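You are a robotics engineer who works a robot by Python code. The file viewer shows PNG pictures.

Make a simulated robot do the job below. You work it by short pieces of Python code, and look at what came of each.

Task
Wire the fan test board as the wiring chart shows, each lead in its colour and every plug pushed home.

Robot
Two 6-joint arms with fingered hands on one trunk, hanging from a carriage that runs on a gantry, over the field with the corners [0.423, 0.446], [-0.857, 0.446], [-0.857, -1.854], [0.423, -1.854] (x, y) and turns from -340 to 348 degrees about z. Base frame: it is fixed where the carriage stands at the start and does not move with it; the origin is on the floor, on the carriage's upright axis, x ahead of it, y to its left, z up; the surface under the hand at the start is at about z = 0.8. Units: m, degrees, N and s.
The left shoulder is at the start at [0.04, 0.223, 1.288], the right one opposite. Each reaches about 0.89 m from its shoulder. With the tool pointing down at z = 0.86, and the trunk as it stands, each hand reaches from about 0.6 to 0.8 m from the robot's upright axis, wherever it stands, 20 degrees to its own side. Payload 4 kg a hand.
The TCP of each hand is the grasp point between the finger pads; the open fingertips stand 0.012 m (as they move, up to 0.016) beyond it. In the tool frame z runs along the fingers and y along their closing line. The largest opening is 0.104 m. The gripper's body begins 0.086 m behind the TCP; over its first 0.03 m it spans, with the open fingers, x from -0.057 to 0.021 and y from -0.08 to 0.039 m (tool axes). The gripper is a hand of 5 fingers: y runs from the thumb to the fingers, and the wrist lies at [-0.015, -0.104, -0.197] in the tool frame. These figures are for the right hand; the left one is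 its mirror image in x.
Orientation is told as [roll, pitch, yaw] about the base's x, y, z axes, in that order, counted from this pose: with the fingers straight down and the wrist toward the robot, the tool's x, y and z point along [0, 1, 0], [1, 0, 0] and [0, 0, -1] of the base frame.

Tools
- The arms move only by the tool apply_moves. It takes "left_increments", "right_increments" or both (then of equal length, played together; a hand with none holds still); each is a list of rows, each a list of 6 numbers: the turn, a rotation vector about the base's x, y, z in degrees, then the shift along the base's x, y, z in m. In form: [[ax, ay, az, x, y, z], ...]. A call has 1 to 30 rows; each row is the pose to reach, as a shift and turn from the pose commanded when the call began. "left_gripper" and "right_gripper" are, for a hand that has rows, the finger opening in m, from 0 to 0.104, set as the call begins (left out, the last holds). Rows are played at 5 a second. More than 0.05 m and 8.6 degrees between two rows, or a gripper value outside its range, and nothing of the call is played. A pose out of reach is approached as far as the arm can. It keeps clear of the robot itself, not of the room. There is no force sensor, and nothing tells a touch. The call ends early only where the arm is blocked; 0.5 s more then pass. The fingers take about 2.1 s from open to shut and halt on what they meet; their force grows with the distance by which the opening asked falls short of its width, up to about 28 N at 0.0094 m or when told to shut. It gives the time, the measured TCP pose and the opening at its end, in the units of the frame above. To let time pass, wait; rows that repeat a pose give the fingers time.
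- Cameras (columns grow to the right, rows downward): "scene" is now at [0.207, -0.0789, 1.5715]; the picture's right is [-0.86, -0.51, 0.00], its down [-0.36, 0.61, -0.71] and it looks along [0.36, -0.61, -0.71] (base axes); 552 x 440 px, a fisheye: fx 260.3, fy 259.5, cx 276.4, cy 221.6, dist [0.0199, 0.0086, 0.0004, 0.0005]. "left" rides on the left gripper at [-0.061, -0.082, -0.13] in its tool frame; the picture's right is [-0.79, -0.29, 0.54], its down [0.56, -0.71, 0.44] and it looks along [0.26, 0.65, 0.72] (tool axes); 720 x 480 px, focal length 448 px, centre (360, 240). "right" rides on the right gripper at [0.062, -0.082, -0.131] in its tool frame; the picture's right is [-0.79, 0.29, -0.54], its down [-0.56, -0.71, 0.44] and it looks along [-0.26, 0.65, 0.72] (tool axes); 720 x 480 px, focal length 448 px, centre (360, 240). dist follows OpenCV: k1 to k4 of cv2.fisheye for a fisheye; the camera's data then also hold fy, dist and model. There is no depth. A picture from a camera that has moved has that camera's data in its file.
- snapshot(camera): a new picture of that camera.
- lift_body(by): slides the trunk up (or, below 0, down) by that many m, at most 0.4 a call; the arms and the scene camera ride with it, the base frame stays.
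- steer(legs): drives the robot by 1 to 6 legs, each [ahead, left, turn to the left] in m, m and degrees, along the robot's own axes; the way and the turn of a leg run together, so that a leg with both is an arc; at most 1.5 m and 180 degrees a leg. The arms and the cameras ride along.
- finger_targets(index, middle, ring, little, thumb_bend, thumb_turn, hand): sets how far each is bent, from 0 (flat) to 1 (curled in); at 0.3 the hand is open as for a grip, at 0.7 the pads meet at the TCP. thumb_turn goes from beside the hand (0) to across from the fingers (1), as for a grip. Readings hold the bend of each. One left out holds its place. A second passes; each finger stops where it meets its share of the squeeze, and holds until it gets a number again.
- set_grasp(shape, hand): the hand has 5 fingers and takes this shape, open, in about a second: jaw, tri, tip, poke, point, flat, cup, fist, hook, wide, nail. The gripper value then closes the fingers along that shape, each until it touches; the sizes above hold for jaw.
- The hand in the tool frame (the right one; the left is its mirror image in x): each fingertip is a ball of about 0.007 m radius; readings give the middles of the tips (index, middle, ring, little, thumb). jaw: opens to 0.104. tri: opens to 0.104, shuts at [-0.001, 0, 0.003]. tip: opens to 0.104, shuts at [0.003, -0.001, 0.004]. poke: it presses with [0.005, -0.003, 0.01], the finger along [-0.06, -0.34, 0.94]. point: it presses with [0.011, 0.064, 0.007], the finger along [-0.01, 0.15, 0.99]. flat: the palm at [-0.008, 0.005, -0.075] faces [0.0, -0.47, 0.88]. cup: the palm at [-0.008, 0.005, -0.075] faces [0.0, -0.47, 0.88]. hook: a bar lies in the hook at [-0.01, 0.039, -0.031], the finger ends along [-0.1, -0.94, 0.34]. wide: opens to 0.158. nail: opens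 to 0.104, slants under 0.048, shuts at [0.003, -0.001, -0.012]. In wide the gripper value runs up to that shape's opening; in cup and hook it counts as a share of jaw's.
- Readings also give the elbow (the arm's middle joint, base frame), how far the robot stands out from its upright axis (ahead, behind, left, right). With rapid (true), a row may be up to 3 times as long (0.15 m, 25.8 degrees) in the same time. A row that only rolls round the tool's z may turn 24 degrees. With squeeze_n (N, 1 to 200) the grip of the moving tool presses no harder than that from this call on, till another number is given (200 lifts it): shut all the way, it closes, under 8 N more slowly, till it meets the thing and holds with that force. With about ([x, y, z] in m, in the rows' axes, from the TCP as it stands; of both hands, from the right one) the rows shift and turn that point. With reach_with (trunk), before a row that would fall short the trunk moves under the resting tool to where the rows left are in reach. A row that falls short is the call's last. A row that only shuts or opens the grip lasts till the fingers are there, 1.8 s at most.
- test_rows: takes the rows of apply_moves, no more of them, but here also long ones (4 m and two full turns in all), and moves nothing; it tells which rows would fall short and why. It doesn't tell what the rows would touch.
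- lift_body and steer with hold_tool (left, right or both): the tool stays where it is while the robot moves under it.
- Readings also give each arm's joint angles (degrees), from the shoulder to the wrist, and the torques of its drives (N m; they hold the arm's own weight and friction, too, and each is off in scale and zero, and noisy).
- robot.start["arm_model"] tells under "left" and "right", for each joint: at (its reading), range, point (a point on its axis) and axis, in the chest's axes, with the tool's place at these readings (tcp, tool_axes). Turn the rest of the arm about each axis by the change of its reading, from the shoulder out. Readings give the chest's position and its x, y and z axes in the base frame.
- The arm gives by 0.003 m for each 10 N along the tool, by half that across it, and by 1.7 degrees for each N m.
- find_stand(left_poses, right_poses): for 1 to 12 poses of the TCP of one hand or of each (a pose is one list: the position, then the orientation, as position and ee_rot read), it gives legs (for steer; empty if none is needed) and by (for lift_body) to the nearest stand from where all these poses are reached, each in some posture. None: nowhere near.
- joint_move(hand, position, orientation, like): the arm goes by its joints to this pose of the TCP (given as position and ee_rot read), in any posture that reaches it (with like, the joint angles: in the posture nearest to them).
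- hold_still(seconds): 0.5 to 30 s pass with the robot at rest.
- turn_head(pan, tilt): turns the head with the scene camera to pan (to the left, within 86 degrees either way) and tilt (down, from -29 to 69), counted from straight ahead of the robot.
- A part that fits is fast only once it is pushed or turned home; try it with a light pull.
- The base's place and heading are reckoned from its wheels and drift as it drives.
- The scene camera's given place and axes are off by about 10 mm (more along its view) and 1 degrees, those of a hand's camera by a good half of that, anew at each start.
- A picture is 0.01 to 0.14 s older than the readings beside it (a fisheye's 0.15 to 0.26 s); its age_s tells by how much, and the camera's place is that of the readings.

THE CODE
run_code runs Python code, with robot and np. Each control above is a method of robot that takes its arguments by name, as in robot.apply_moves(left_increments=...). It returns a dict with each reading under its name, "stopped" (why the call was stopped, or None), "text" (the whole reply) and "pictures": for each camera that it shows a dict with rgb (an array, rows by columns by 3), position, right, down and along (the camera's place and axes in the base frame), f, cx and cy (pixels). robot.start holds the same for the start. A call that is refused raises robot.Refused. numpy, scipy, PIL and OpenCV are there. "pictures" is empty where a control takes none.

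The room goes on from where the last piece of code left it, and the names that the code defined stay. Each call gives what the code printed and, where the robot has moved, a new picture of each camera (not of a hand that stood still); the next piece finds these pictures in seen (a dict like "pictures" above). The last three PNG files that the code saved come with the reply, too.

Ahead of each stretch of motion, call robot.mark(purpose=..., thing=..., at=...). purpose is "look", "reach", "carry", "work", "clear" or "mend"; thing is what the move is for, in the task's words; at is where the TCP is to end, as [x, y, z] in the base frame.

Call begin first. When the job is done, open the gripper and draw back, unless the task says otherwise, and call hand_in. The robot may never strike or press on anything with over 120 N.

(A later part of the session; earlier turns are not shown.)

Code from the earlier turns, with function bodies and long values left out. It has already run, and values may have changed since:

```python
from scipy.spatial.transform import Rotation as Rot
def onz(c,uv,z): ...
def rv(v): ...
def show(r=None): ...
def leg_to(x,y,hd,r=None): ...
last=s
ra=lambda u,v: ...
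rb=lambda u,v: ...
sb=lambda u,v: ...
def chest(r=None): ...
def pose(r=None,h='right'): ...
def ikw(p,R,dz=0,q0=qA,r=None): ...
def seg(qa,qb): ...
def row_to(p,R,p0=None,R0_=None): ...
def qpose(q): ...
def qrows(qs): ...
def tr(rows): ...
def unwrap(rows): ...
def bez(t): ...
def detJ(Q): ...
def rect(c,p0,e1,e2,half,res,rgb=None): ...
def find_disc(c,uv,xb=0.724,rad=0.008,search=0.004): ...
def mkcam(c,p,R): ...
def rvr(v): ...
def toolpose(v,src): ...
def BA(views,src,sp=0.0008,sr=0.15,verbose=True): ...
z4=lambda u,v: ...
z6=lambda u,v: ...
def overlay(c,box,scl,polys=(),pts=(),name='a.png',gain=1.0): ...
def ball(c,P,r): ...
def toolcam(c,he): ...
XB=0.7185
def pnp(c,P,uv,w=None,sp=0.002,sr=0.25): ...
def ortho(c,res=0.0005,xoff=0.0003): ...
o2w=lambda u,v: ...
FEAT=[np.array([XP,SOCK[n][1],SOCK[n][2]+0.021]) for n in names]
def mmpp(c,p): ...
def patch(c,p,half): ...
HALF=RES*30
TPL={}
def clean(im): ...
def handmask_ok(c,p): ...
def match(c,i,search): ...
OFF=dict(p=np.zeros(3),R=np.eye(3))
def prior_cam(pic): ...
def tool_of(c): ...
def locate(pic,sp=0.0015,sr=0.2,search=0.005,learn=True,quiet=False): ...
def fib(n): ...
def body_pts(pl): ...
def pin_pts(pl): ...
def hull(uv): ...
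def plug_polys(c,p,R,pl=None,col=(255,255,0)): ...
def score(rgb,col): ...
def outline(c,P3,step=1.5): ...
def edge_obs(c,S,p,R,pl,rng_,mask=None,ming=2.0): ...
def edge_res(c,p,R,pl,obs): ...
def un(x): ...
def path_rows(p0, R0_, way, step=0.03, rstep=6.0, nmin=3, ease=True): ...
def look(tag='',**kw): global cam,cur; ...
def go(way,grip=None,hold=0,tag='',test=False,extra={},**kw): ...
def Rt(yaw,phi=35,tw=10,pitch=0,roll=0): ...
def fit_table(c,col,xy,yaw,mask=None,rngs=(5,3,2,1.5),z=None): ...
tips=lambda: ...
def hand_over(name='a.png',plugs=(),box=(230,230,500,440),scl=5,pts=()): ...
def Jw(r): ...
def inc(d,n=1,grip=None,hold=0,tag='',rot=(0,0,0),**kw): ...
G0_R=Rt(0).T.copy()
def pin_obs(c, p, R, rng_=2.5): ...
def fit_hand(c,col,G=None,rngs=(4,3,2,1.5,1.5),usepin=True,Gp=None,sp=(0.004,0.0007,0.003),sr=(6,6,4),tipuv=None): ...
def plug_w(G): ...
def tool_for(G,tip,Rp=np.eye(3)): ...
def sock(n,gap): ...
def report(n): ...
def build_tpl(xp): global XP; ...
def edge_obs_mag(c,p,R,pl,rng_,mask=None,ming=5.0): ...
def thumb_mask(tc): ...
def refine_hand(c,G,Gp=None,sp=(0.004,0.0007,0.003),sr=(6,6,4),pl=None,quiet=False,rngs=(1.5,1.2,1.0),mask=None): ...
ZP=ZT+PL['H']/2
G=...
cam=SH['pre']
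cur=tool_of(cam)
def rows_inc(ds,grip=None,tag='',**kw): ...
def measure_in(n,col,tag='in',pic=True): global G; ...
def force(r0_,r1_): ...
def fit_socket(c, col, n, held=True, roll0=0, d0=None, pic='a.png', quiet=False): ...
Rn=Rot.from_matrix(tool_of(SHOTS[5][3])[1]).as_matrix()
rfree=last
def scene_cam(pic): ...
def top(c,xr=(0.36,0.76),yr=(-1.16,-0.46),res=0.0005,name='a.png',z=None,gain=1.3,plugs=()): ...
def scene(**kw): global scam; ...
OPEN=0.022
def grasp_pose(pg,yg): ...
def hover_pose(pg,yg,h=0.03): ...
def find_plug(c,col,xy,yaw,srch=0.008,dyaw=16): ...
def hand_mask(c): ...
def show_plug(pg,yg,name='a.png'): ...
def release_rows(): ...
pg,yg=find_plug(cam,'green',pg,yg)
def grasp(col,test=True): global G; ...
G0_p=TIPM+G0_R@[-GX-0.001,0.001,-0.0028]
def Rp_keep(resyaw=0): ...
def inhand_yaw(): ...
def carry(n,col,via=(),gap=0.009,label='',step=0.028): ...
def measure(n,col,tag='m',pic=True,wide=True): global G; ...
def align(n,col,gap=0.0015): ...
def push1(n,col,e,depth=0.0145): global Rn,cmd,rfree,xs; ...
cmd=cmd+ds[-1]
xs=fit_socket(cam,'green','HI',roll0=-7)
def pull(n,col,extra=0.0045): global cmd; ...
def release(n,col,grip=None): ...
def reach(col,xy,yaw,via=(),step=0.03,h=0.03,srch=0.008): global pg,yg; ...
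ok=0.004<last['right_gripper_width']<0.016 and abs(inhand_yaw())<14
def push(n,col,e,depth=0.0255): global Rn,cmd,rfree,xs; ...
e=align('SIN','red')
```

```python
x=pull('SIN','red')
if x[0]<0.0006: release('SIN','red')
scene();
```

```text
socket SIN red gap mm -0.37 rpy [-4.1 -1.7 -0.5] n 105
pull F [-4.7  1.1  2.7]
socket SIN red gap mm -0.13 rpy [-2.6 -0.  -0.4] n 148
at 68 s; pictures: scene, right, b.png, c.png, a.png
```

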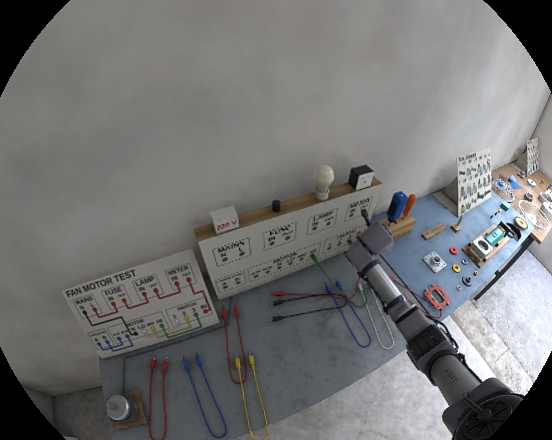

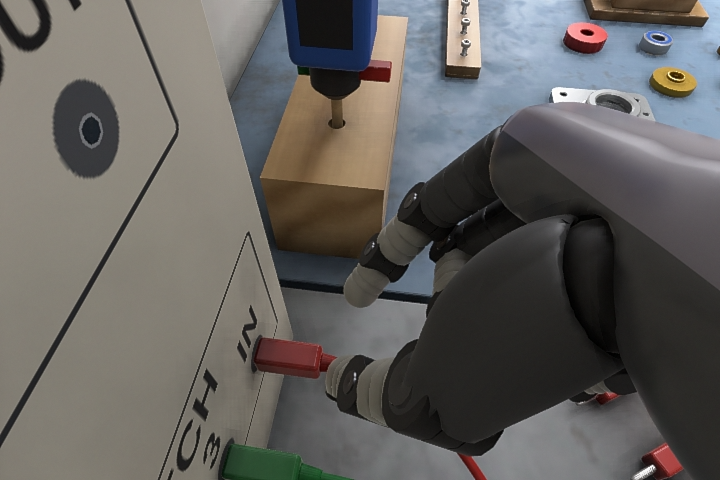

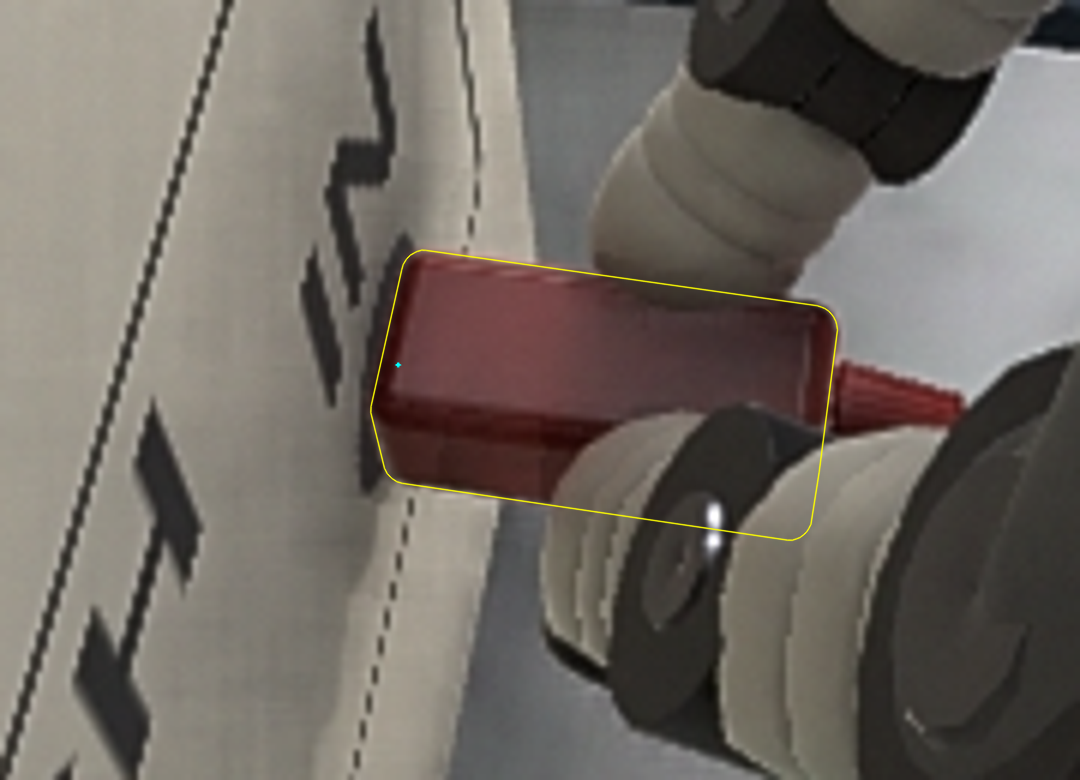

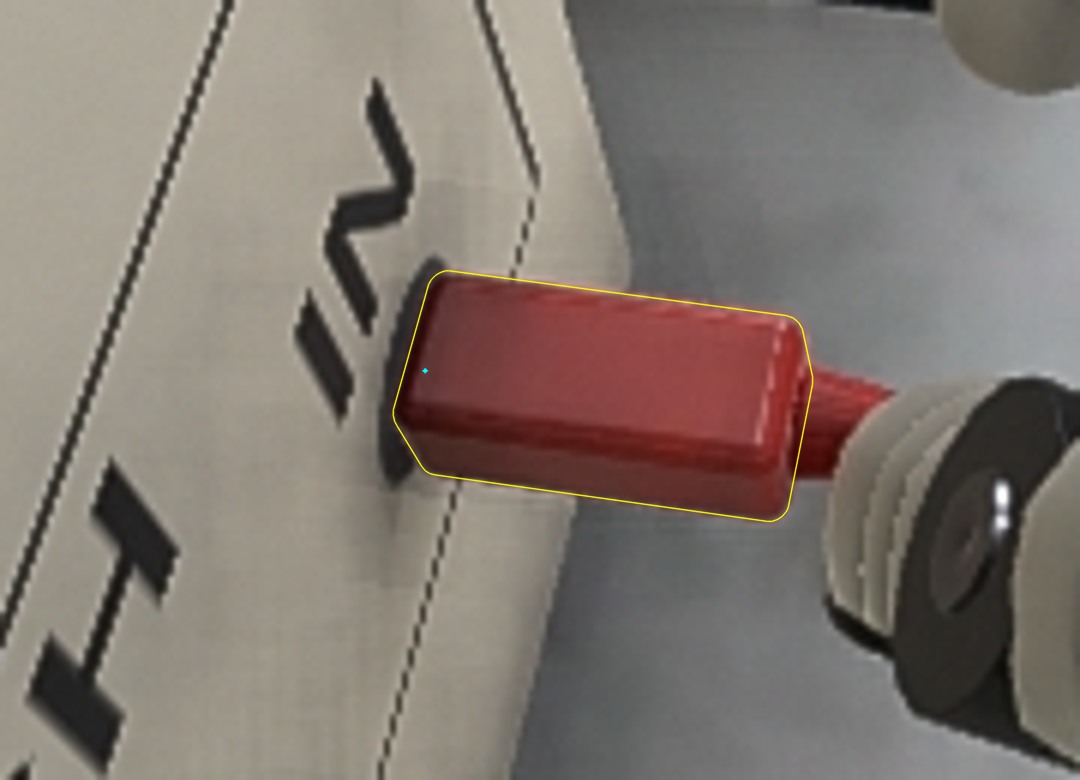

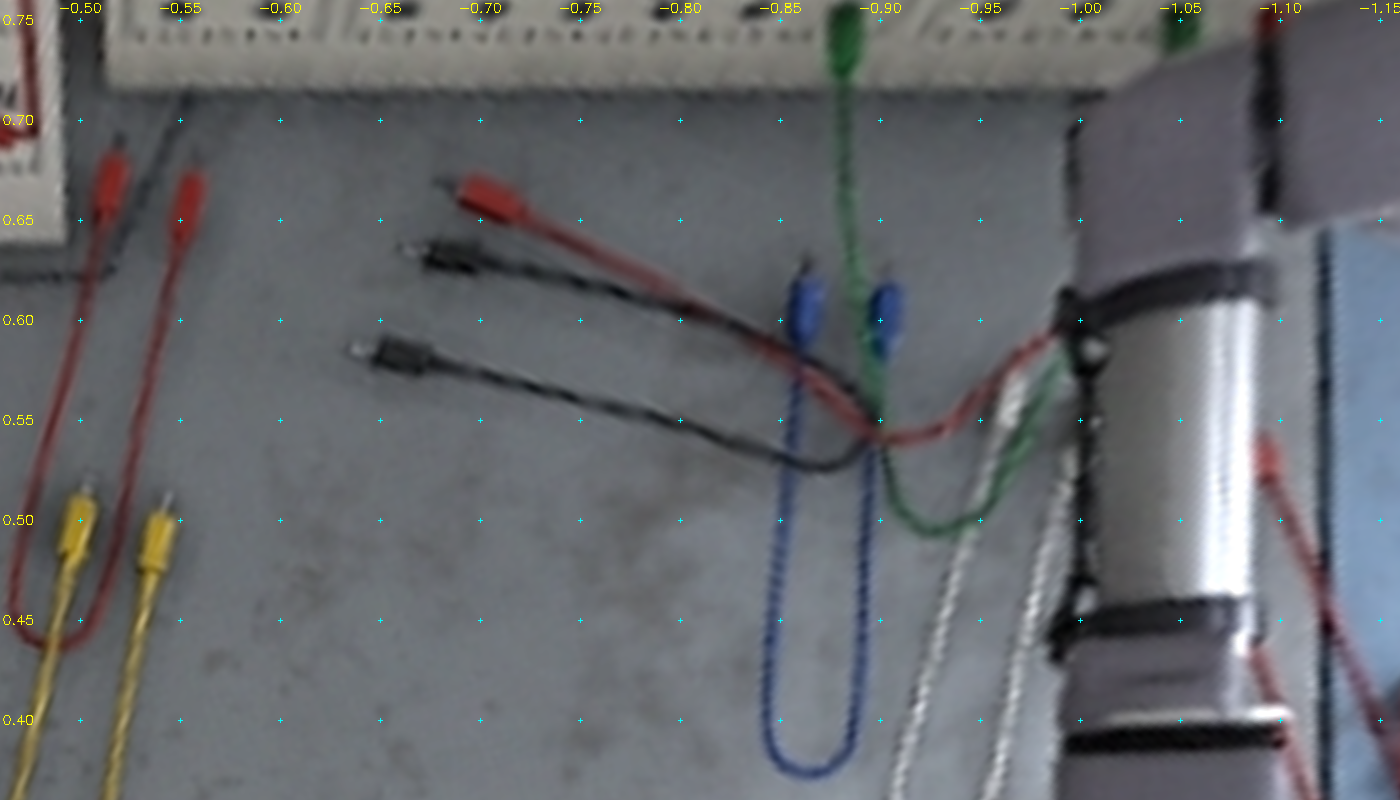

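```python
pl_=np.array([0.52,-0.83,0.93])
robot.mark(purpose='look',thing='crossing of the red and black cords',at=pl_.tolist())
go([(np.array([0.61,-0.99,0.925]),Rt(5)),(pl_,Rt(20))],step=0.035,test=True); show()
look('cross'); scene(name='b.png'); top(cam,(0.46,0.72),(-1.05,-0.75),0.00025,name='a.png',z=0.803);
```

```text
t 70.3 pos [0.5213, -0.8274, 0.9326] rot [34.5, 5.5, -78.6] w 0.0216 q [-9.7, 14.1, 0.0, 126.6, -20.7, -88.2, 102.9] base [0.0339, -0.4993, 9.6] chest [0.0373, -0.5003, 1.2886]
locate n=17/17 rms 0.05 shift mm [0.3 1.1 0.6] deg [ 0.03 -0.08 -0.03] sd [0.57 0.51 0.58] ['MID', 'S1', 'S2']
at 70 s; pictures: scene, right, b.png, a.png
```

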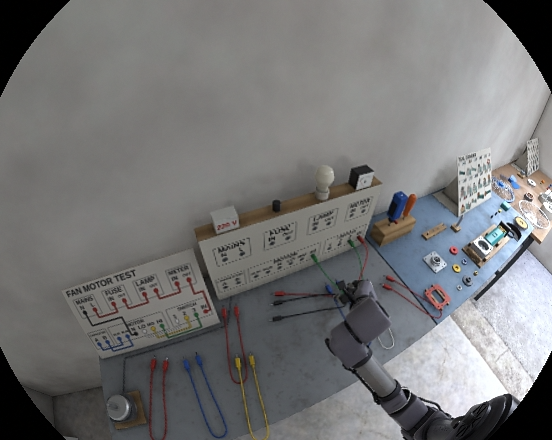

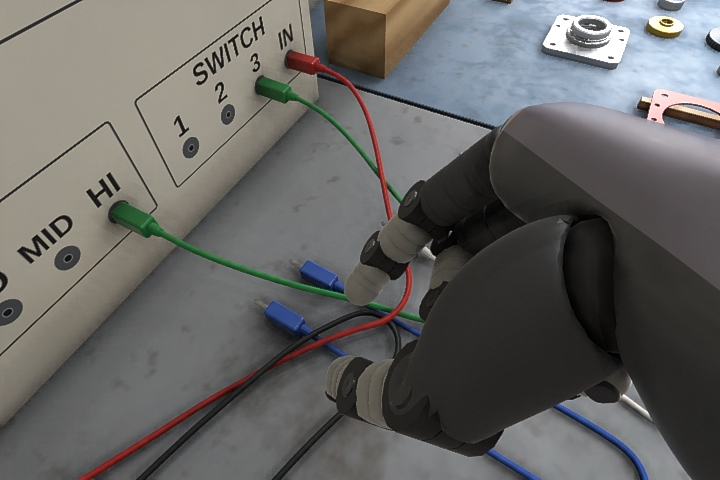

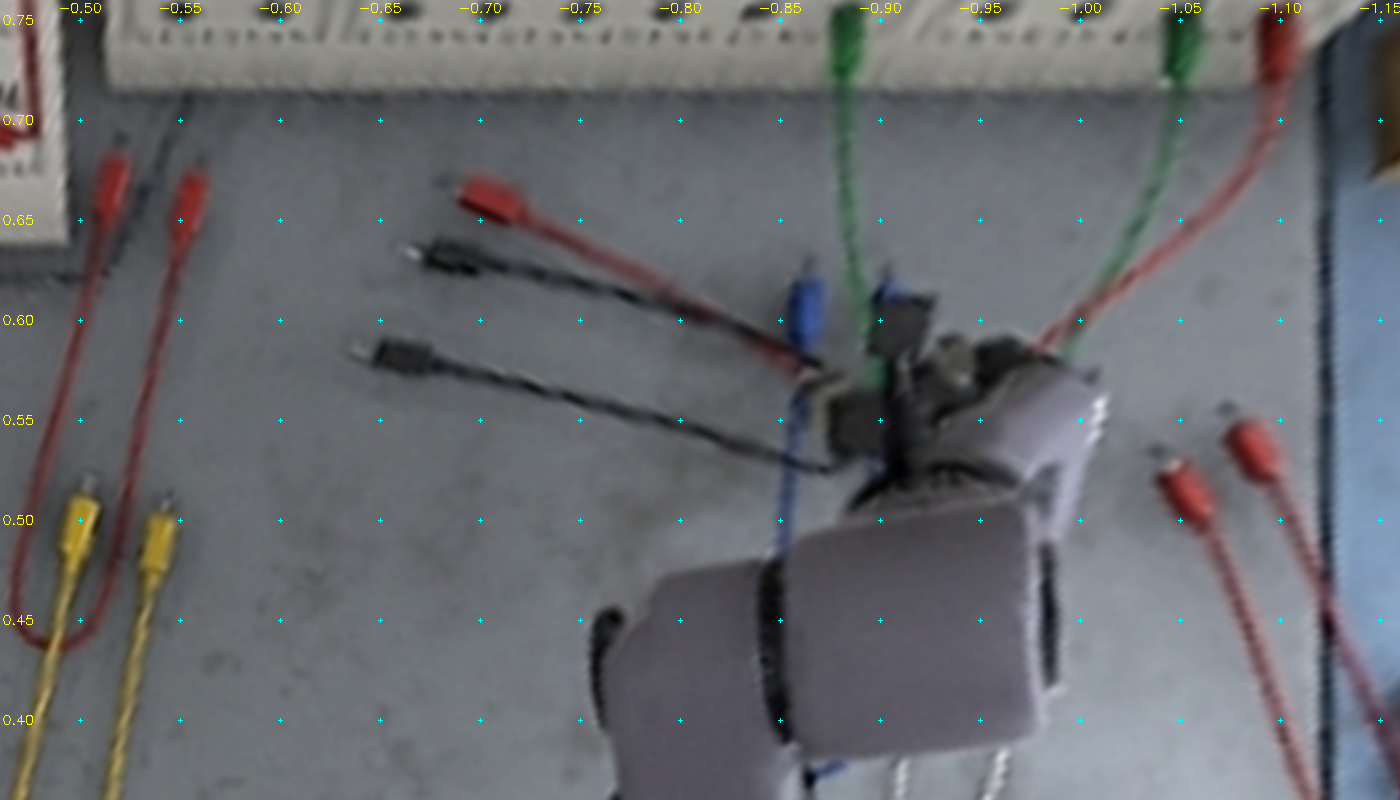

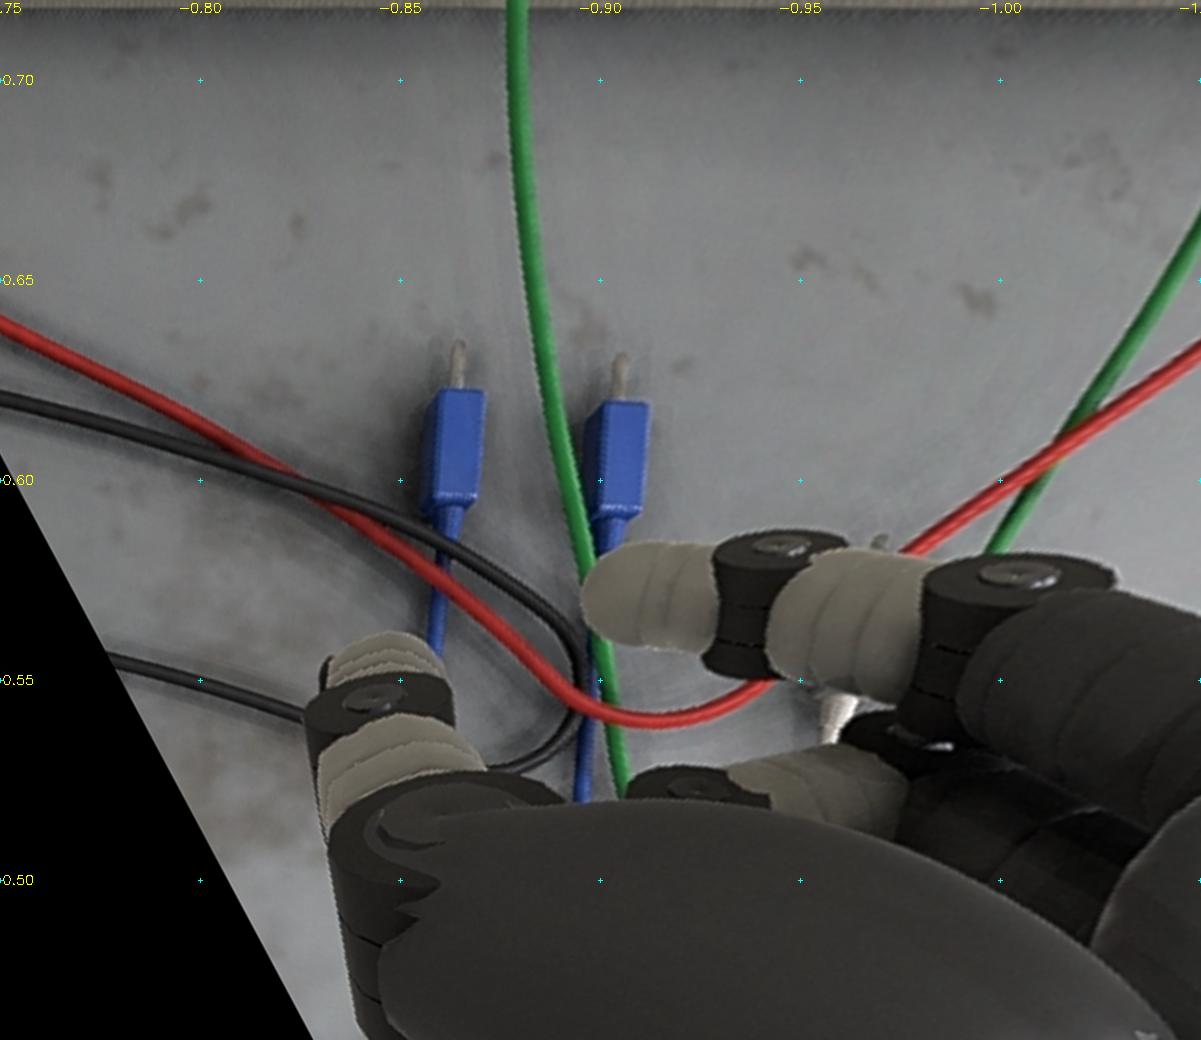

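```python
for pg_,yg_ in (([0.632,-0.685,ZP],82),([0.675,-0.775,ZP],35),([0.660,-0.706,ZP],68)):
    ph,Rh=hover_pose(pg_,yg_); pgr,_=grasp_pose(pg_,yg_)
    print(ikw(pgr,Rh,q0=last['right_joint angles'])); tr(path_rows(*cur,[(ph,Rh),(pgr,Rh)]))
```

```text
(array([  6.,  13.,   0.,  94.,  25., -57.,  38.]), 0.0, 36)
every row is in reach
(array([  8.,   8.,   0.,  85., -18., -57.,  93.]), 0.0, 31)
every row is in reach
(array([  8.,  11.,   0.,  91.,  11., -54.,  54.]), 0.0, 34)
every row is in reach
at 70 s; pictures: scene
```

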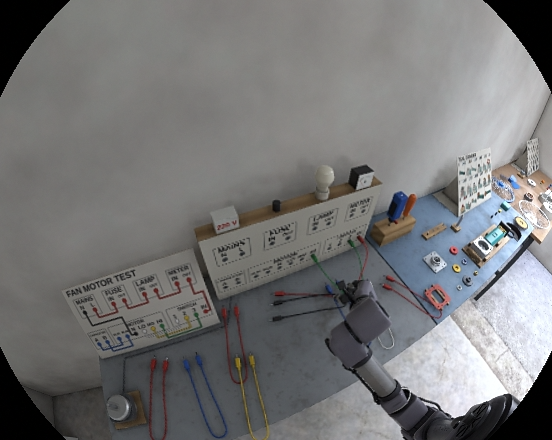

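```python
reach('black',[0.632,-0.685],82,via=[(0.585,-0.75,0.895,55)])
```

```text
q [6.0, 17.1, 0.0, 99.0, 27.2, -61.2, 40.8]
locate n=7/7 rms 0.16 shift mm [ 1.8  0.  -0.1] deg [ 0.   -0.04  0.16] sd [0.39 0.3  0.5 ] ['B', 'AUX', 'RUN', 'MN']
plug black [ 0.6319 -0.6859 79.9367] n 111 med 0.34
at 73 s; pictures: scene, right, a.png
```

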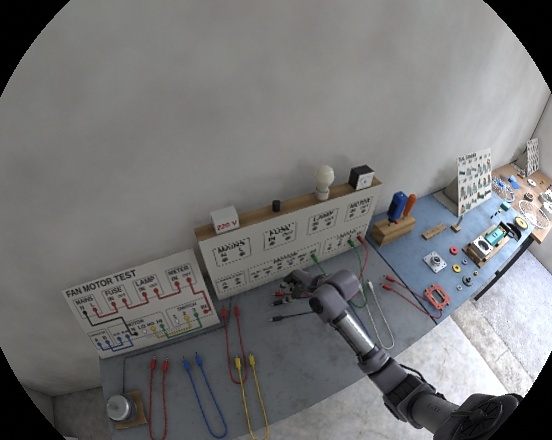

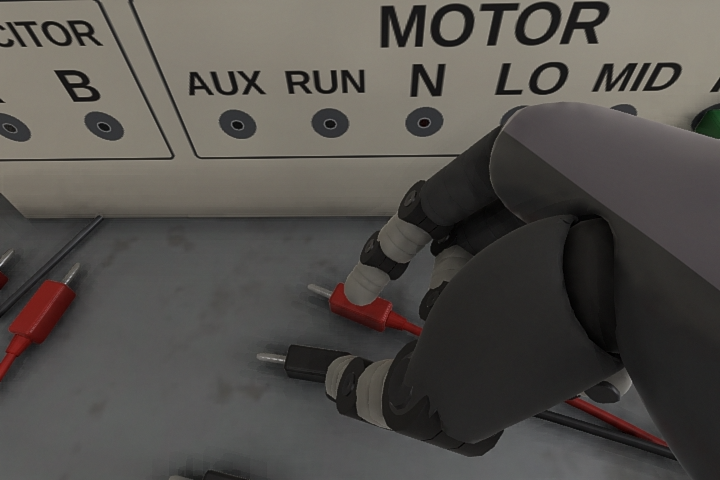

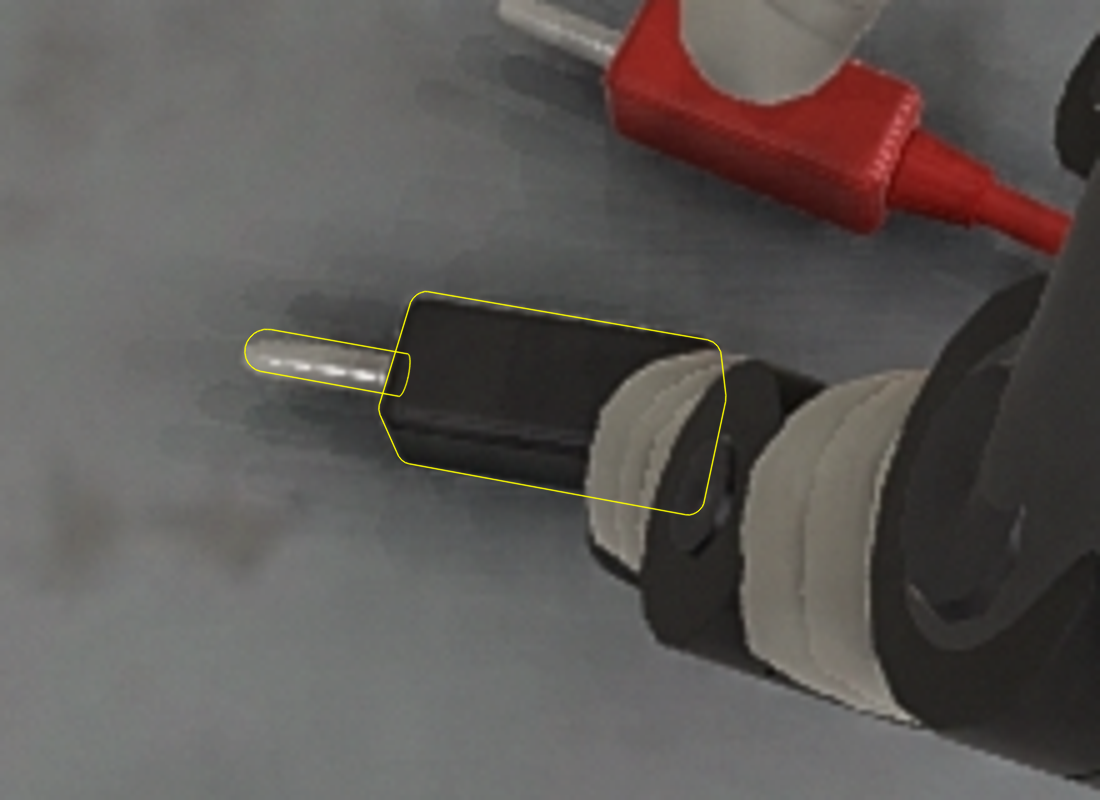

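```python
GN=(G0_p+G0_R@[0.001,0.0003,0.0005],G0_R@Rot.from_euler('xyz',[-5,0,2.5],degrees=True).as_matrix())
def grasp(col,test=True,pic='b.png'):
    global G
    pgr,Rh=grasp_pose(pg,yg); Rp=rv([0,0,yg])
    go([(pgr+Rp@[-0.002,0,0.012],Rh),(pgr,Rh)],step=0.009,test=test)
    look('down',quiet=True); e=pgr-cur[0]
    try:
        p2,y2=find_plug(cam,col,pg,yg,0.003,4); e2=grasp_pose(p2,yg)[0]-cur[0]
        if np.linalg.norm(e2-e)<0.004: e=e2
    except Exception as ex: print('no refit',ex)
    print('down err mm',np.round(-e*1e3,1),'n',cam['n'])
    e=np.clip(e,-0.003,0.003); e[2]=np.clip(e[2],-0.002,0.001)
    rows_inc([e]*4,grip=0.0,squeeze_n=12)
    look('pinch',quiet=True); print('w',last['right_gripper_width'],'tips z',tips()[:,2],last['right_fingertips'][4])
    G=GN; hand_over(box=(230,270,420,400),scl=4,name=pic)
    return 0.004<last['right_gripper_width']<0.016
if grasp('black'):
    pd,Rd=grasp_pose([0.676,-0.772,ZP],42); pd[2]+=0.002
    robot.mark(purpose='mend',thing='black plug over the red cord, to unhook the leads',at=pd.tolist())
    go([(cur[0]+[0,-0.004,0.03],Rt(75)),(np.array([0.655,-0.745,0.853]),Rt(55)),(pd+[0,0,0.02],Rd),(pd,Rd)],step=0.02,test=True)
    look('set'); show()
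```

```text
plug black [ 0.6323 -0.6859 81.6563] n 138 med 0.22
down err mm [-2.2 -0.6 -0.4] n 6
w 0.01 tips z [0.8101 0.8096] [0.0, -0.0132, 0.0027]
locate n=5/5 rms 0.10 shift mm [0.5 0.2 1.3] deg [-0.01 -0.06  0.  ] sd [0.35 0.39 0.37] ['MN', 'LO', 'MID']
t 78.6 pos [0.6678, -0.7766, 0.8137] rot [34.1, 5.7, -56.2] w 0.0087 q [8.3, 10.2, 0.0, 86.6, -11.3, -55.5, 84.7] base [0.0339, -0.4994, 9.6] chest [0.0374, -0.5003, 1.2886]
at 79 s; pictures: scene, right, b.png
```

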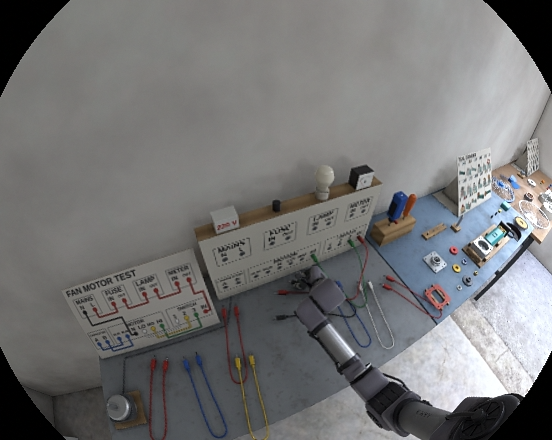

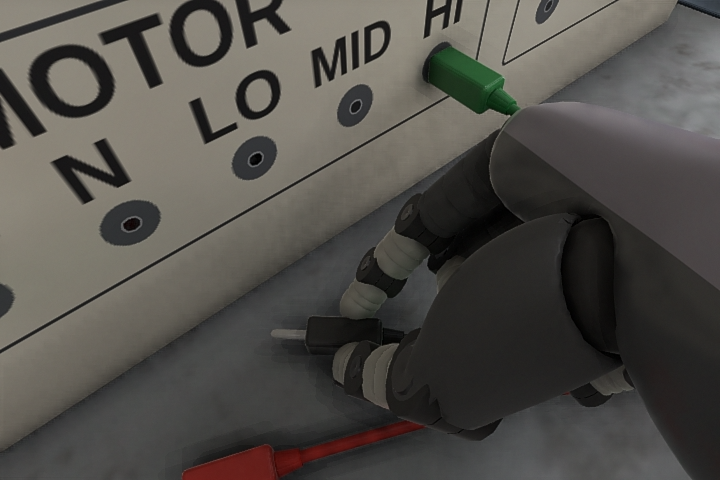

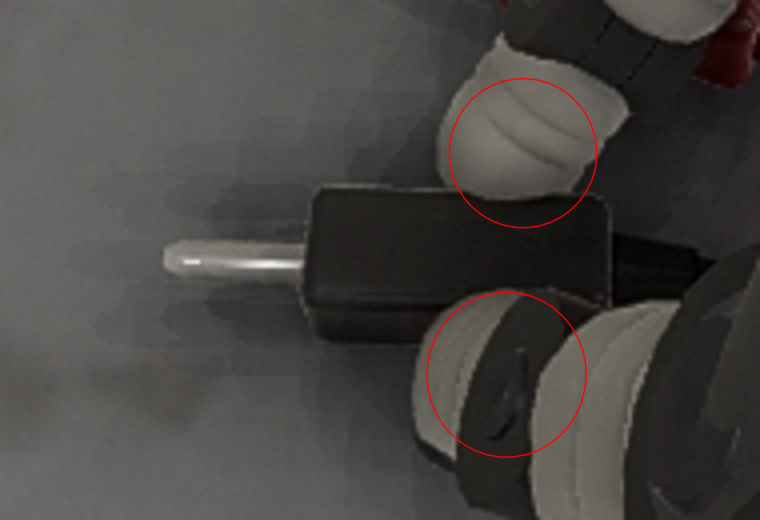

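```python
robot.mark(purpose='clear',thing='black plug',at=(cur[0]+[0,0,0.03]).tolist())
rows_inc([[0,0,-0.001],[0,0,0],[-0.003,0,0.012],[-0.008,0.003,0.028]],grip=OPEN); look('rel',quiet=True)
top(cam,(0.50,0.72),(-0.95,-0.65),0.00025,name='b.png',z=0.803)
reach('red',[0.660,-0.706],68)
top(cam,(0.50,0.72),(-0.95,-0.65),0.00025,name='c.png',z=0.803);
```

```text
q [6.8, 13.7, 0.0, 96.8, 12.9, -58.9, 55.3]
locate n=13/13 rms 0.17 shift mm [1.4 0.9 0.6] deg [-0.05 -0.06  0.11] sd [0.26 0.23 0.29] ['AUX', 'RUN', 'MN', 'LO']
Traceback (most recent call last):
  File "code57", line 8, in reach
    look('hover'); pg,yg=find_plug(cam,col,pg,yg,srch); show_plug(pg,yg)
                         ~~~~~~~~~^^^^^^^^^^^^^^^^^^^^
  File "code51", line 20, in find_plug
    r=least_squares(lambda x:edge_res(c,*un(x),PL,o),x,x_scale=[1e-3,1e-3,1],loss='cauchy',f_scale=0.4); x=r.x
  File "code51", line 20, in <lambda>
    r=least_squares(lambda x:edge_res(c,*un(x),PL,o),x,x_scale=[1e-3,1e-3,1],loss='cauchy',f_scale=0.4); x=r.x
                             ~~~~~~~~^^^^^^^^^^^^^^^
  File "code28", line 42, in edge_res
    return ((proj(c,P3[a]*(1-t)+P3[b]*t)-np.array([o[4] for o in obs]))*np.array([o[3] for o in obs])).sum(1)
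                    ~~^^^
IndexError: arrays used as indices must be of integer (or boolean) type
at 81 s; pictures: scene, right, b.png
```

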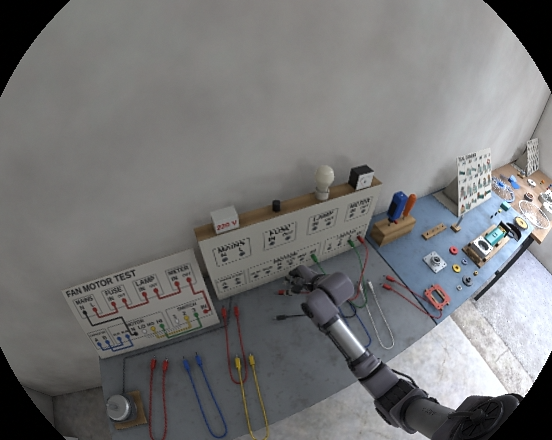

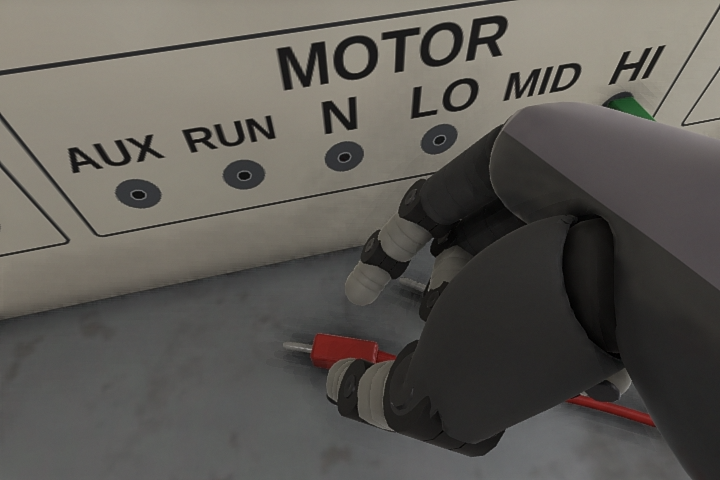

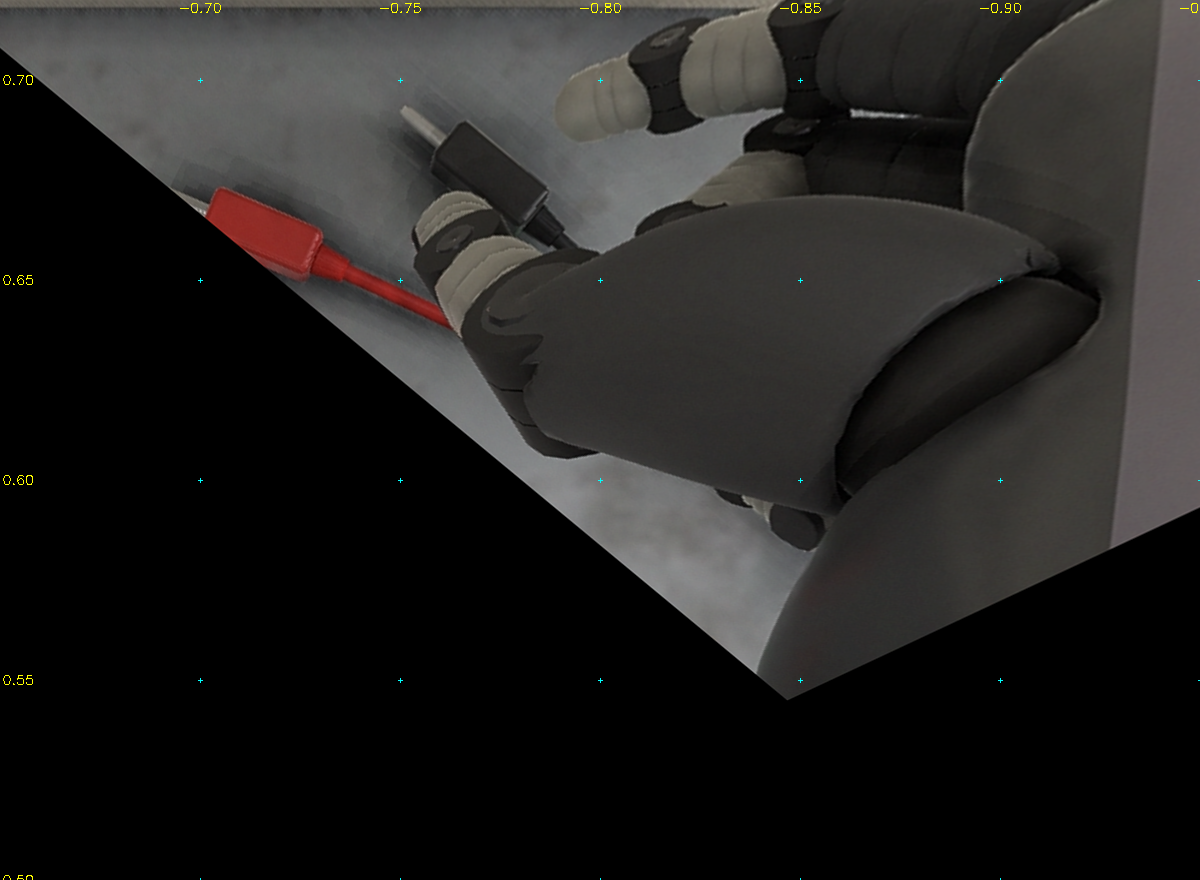

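```python
pg,yg=find_plug(cam,'red',[0.661,-0.716],68,0.005); show_plug(pg,yg,'c.png')
print(onz(scam,[(322,194)],1.10))
if grasp('red'):
    e=carry('MOUT','red',via=[(0.615,-0.76,0.90),(0.60,-0.86,0.975),(0.63,-0.99,1.005)],label='METER OUT',step=0.03)
```

```text
plug red [ 0.6602 -0.7159 65.4965] n 92 med 0.20
[[ 0.7476 -0.8787  1.1   ]]
plug red [ 0.6603 -0.7158 66.4033] n 126 med 0.20
down err mm [ 1.1 -2.4  1. ] n 7
w 0.0084 tips z [0.8101 0.8096] [0.0002, -0.0111, 0.0032]
w 0.0079 [0.0002, -0.0122, 0.0029] q [20.2, 39.4, 0.0, 88.4, -1.6, -89.7, 115.3]
locate n=5/5 rms 0.09 shift mm [-1.4 -1.7  0.6] deg [ 0.2   0.02 -0.04] sd [0.48 0.53 0.55] ['MOUT']
in hand red mm [ 0.5 -0.3  0.4] deg(roll,pitch,yaw) [-3.7 -3.9  4. ] tip mm [0.4 1.7 2.2] sd tip [0.09 0.23 0.51] sd rot [0.8 0.7 0.4] n 68 7 med 0.89
refined mm [ 0.6 -0.4  0.3] rpy [-3.5 -2.8  3.5] tip mm [0.5 1.4 1.6] sd tip [0.07 0.18 0.38] n 101 7 med 0.36 tipres 0.2
tip - socket mm [-11.41  -0.5   -1.2 ] plug rpy [-3.3 -2.4  1.8]
camera to board 57.2 mm
at 91 s; pictures: scene, right, c.png, b.png, a.png
```

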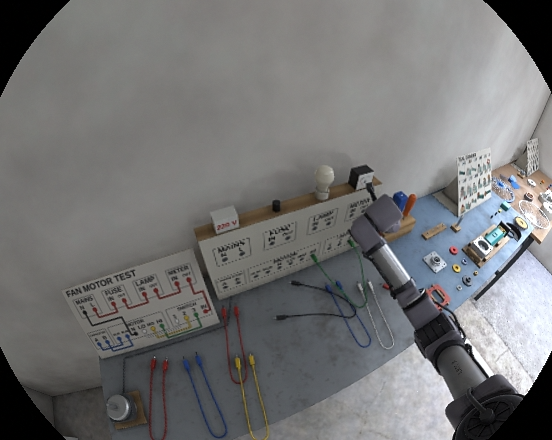

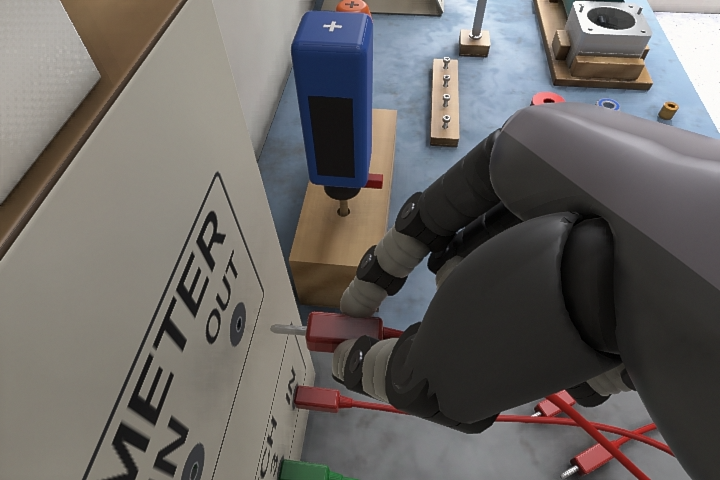

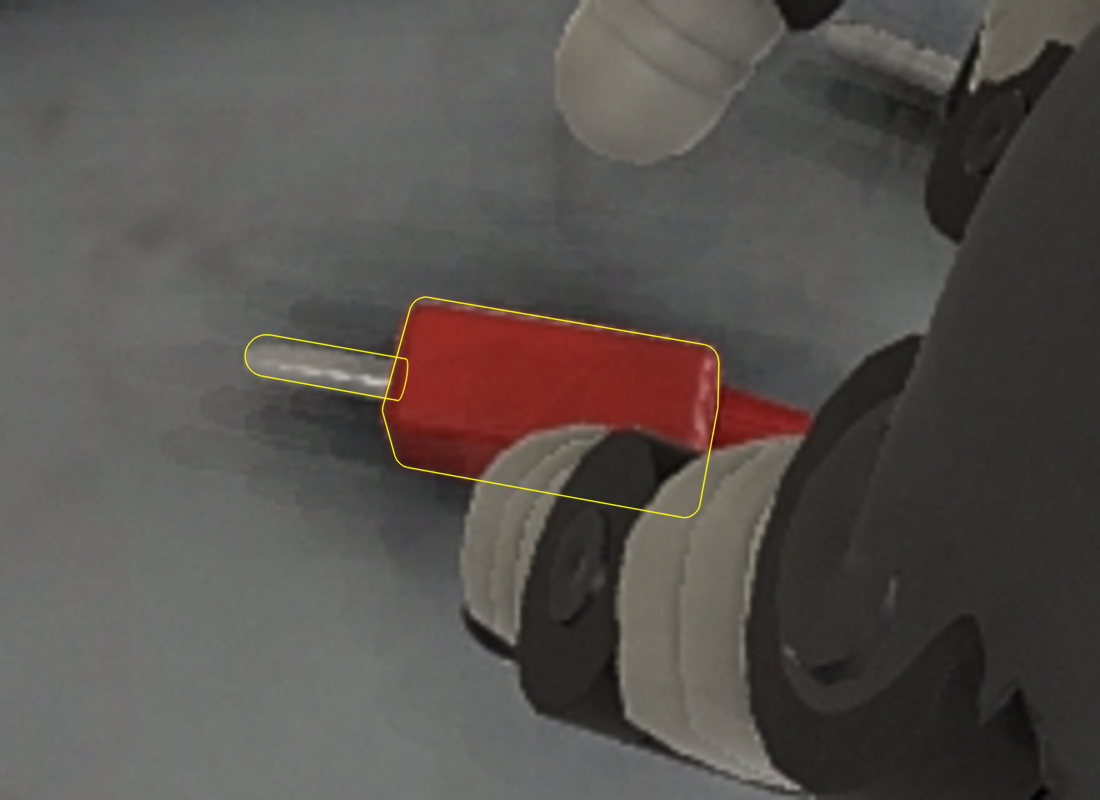

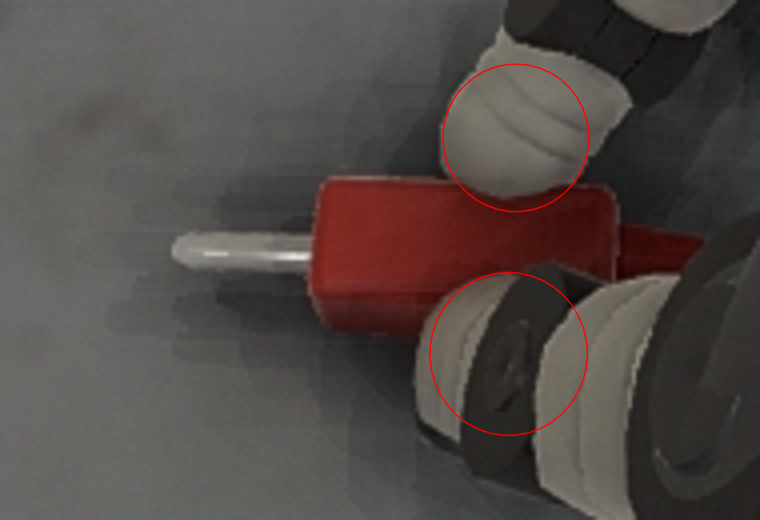

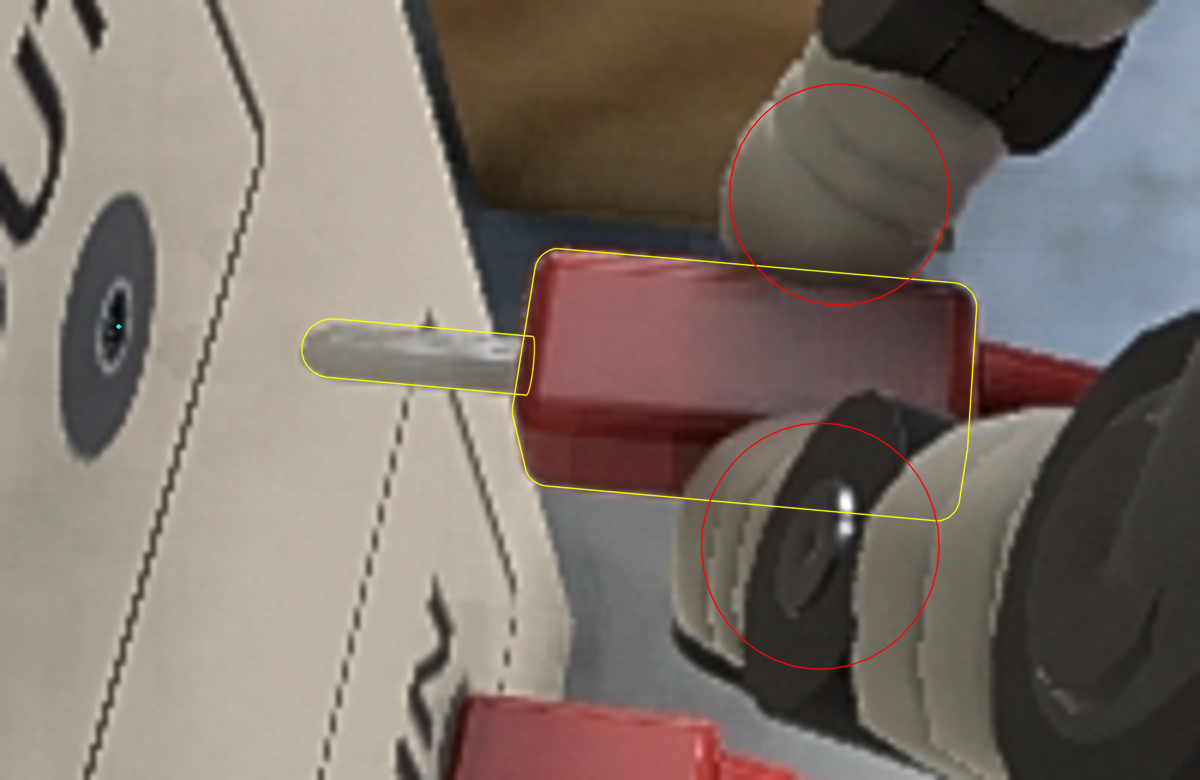

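```python
def add_tpl(c):
    k=0
    for i,p in enumerate(FEAT):
        if i in TPL: continue
        im=patch(c,p,HALF)
        if im is None or not handmask_ok(c,p) or im.mean(2).std()<8: continue
        if np.abs(im-im.mean(2,keepdims=True)).max()<22 and np.percentile(im.mean(2),70)>80: TPL[i]=(im.mean(2),mmpp(c,p)*1.5); k+=1
    return k
print(add_tpl(cam))
def insert(n,col,e=None):
    e=align(n,col)
    if np.hypot(e[1],e[2])>0.0025: print('NOT ALIGNED'); return False
    x=push(n,col,e)
    if x[0]>0.0004: print('NOT HOME'); return False
    x=pull(n,col)
    if x[0]>0.0005: print('CAME OUT'); return False
    return True
ok=insert('MOUT','red')
```

```text
5
locate n=10/10 rms 0.06 shift mm [-0.9 -1.2  0.7] deg [ 0.1  -0.04  0.06] sd [0.18 0.17 0.19] ['MOUT']
in hand red mm [ 0.5 -0.6 -0.1] deg(roll,pitch,yaw) [-3.2 -3.9  3.8] tip mm [0.4 1.4 1.7] sd tip [0.09 0.21 0.45] sd rot [0.8 0.6 0.3] n 66 7 med 0.60
refined mm [ 0.6 -0.3  0.6] rpy [-3.8 -3.   3.6] tip mm [0.5 1.5 2. ] sd tip [0.07 0.19 0.41] n 105 7 med 0.46 tipres 1.7
tip - socket mm [-2.09  0.13 -0.28] plug rpy [-3.4 -1.1  0.8]
camera to board 42.6 mm
F [10.7  3.6  0.3] thumb [-0.0018, -0.0091, 0.0018]
socket MOUT red gap mm -0.36 rpy [-1.1 -0.9  1.5] n 81
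n 4 camera to board 20.1 mm lag [ 6.5  1.5 -0.9]
few edges
socket MOUT red gap mm 1685.02 rpy [-4.  -0.2 -3.8] n 0
pull F [-4.8  2.9  2.7]
CAME OUT
at 95 s; pictures: scene, right, a.png, b.png
```

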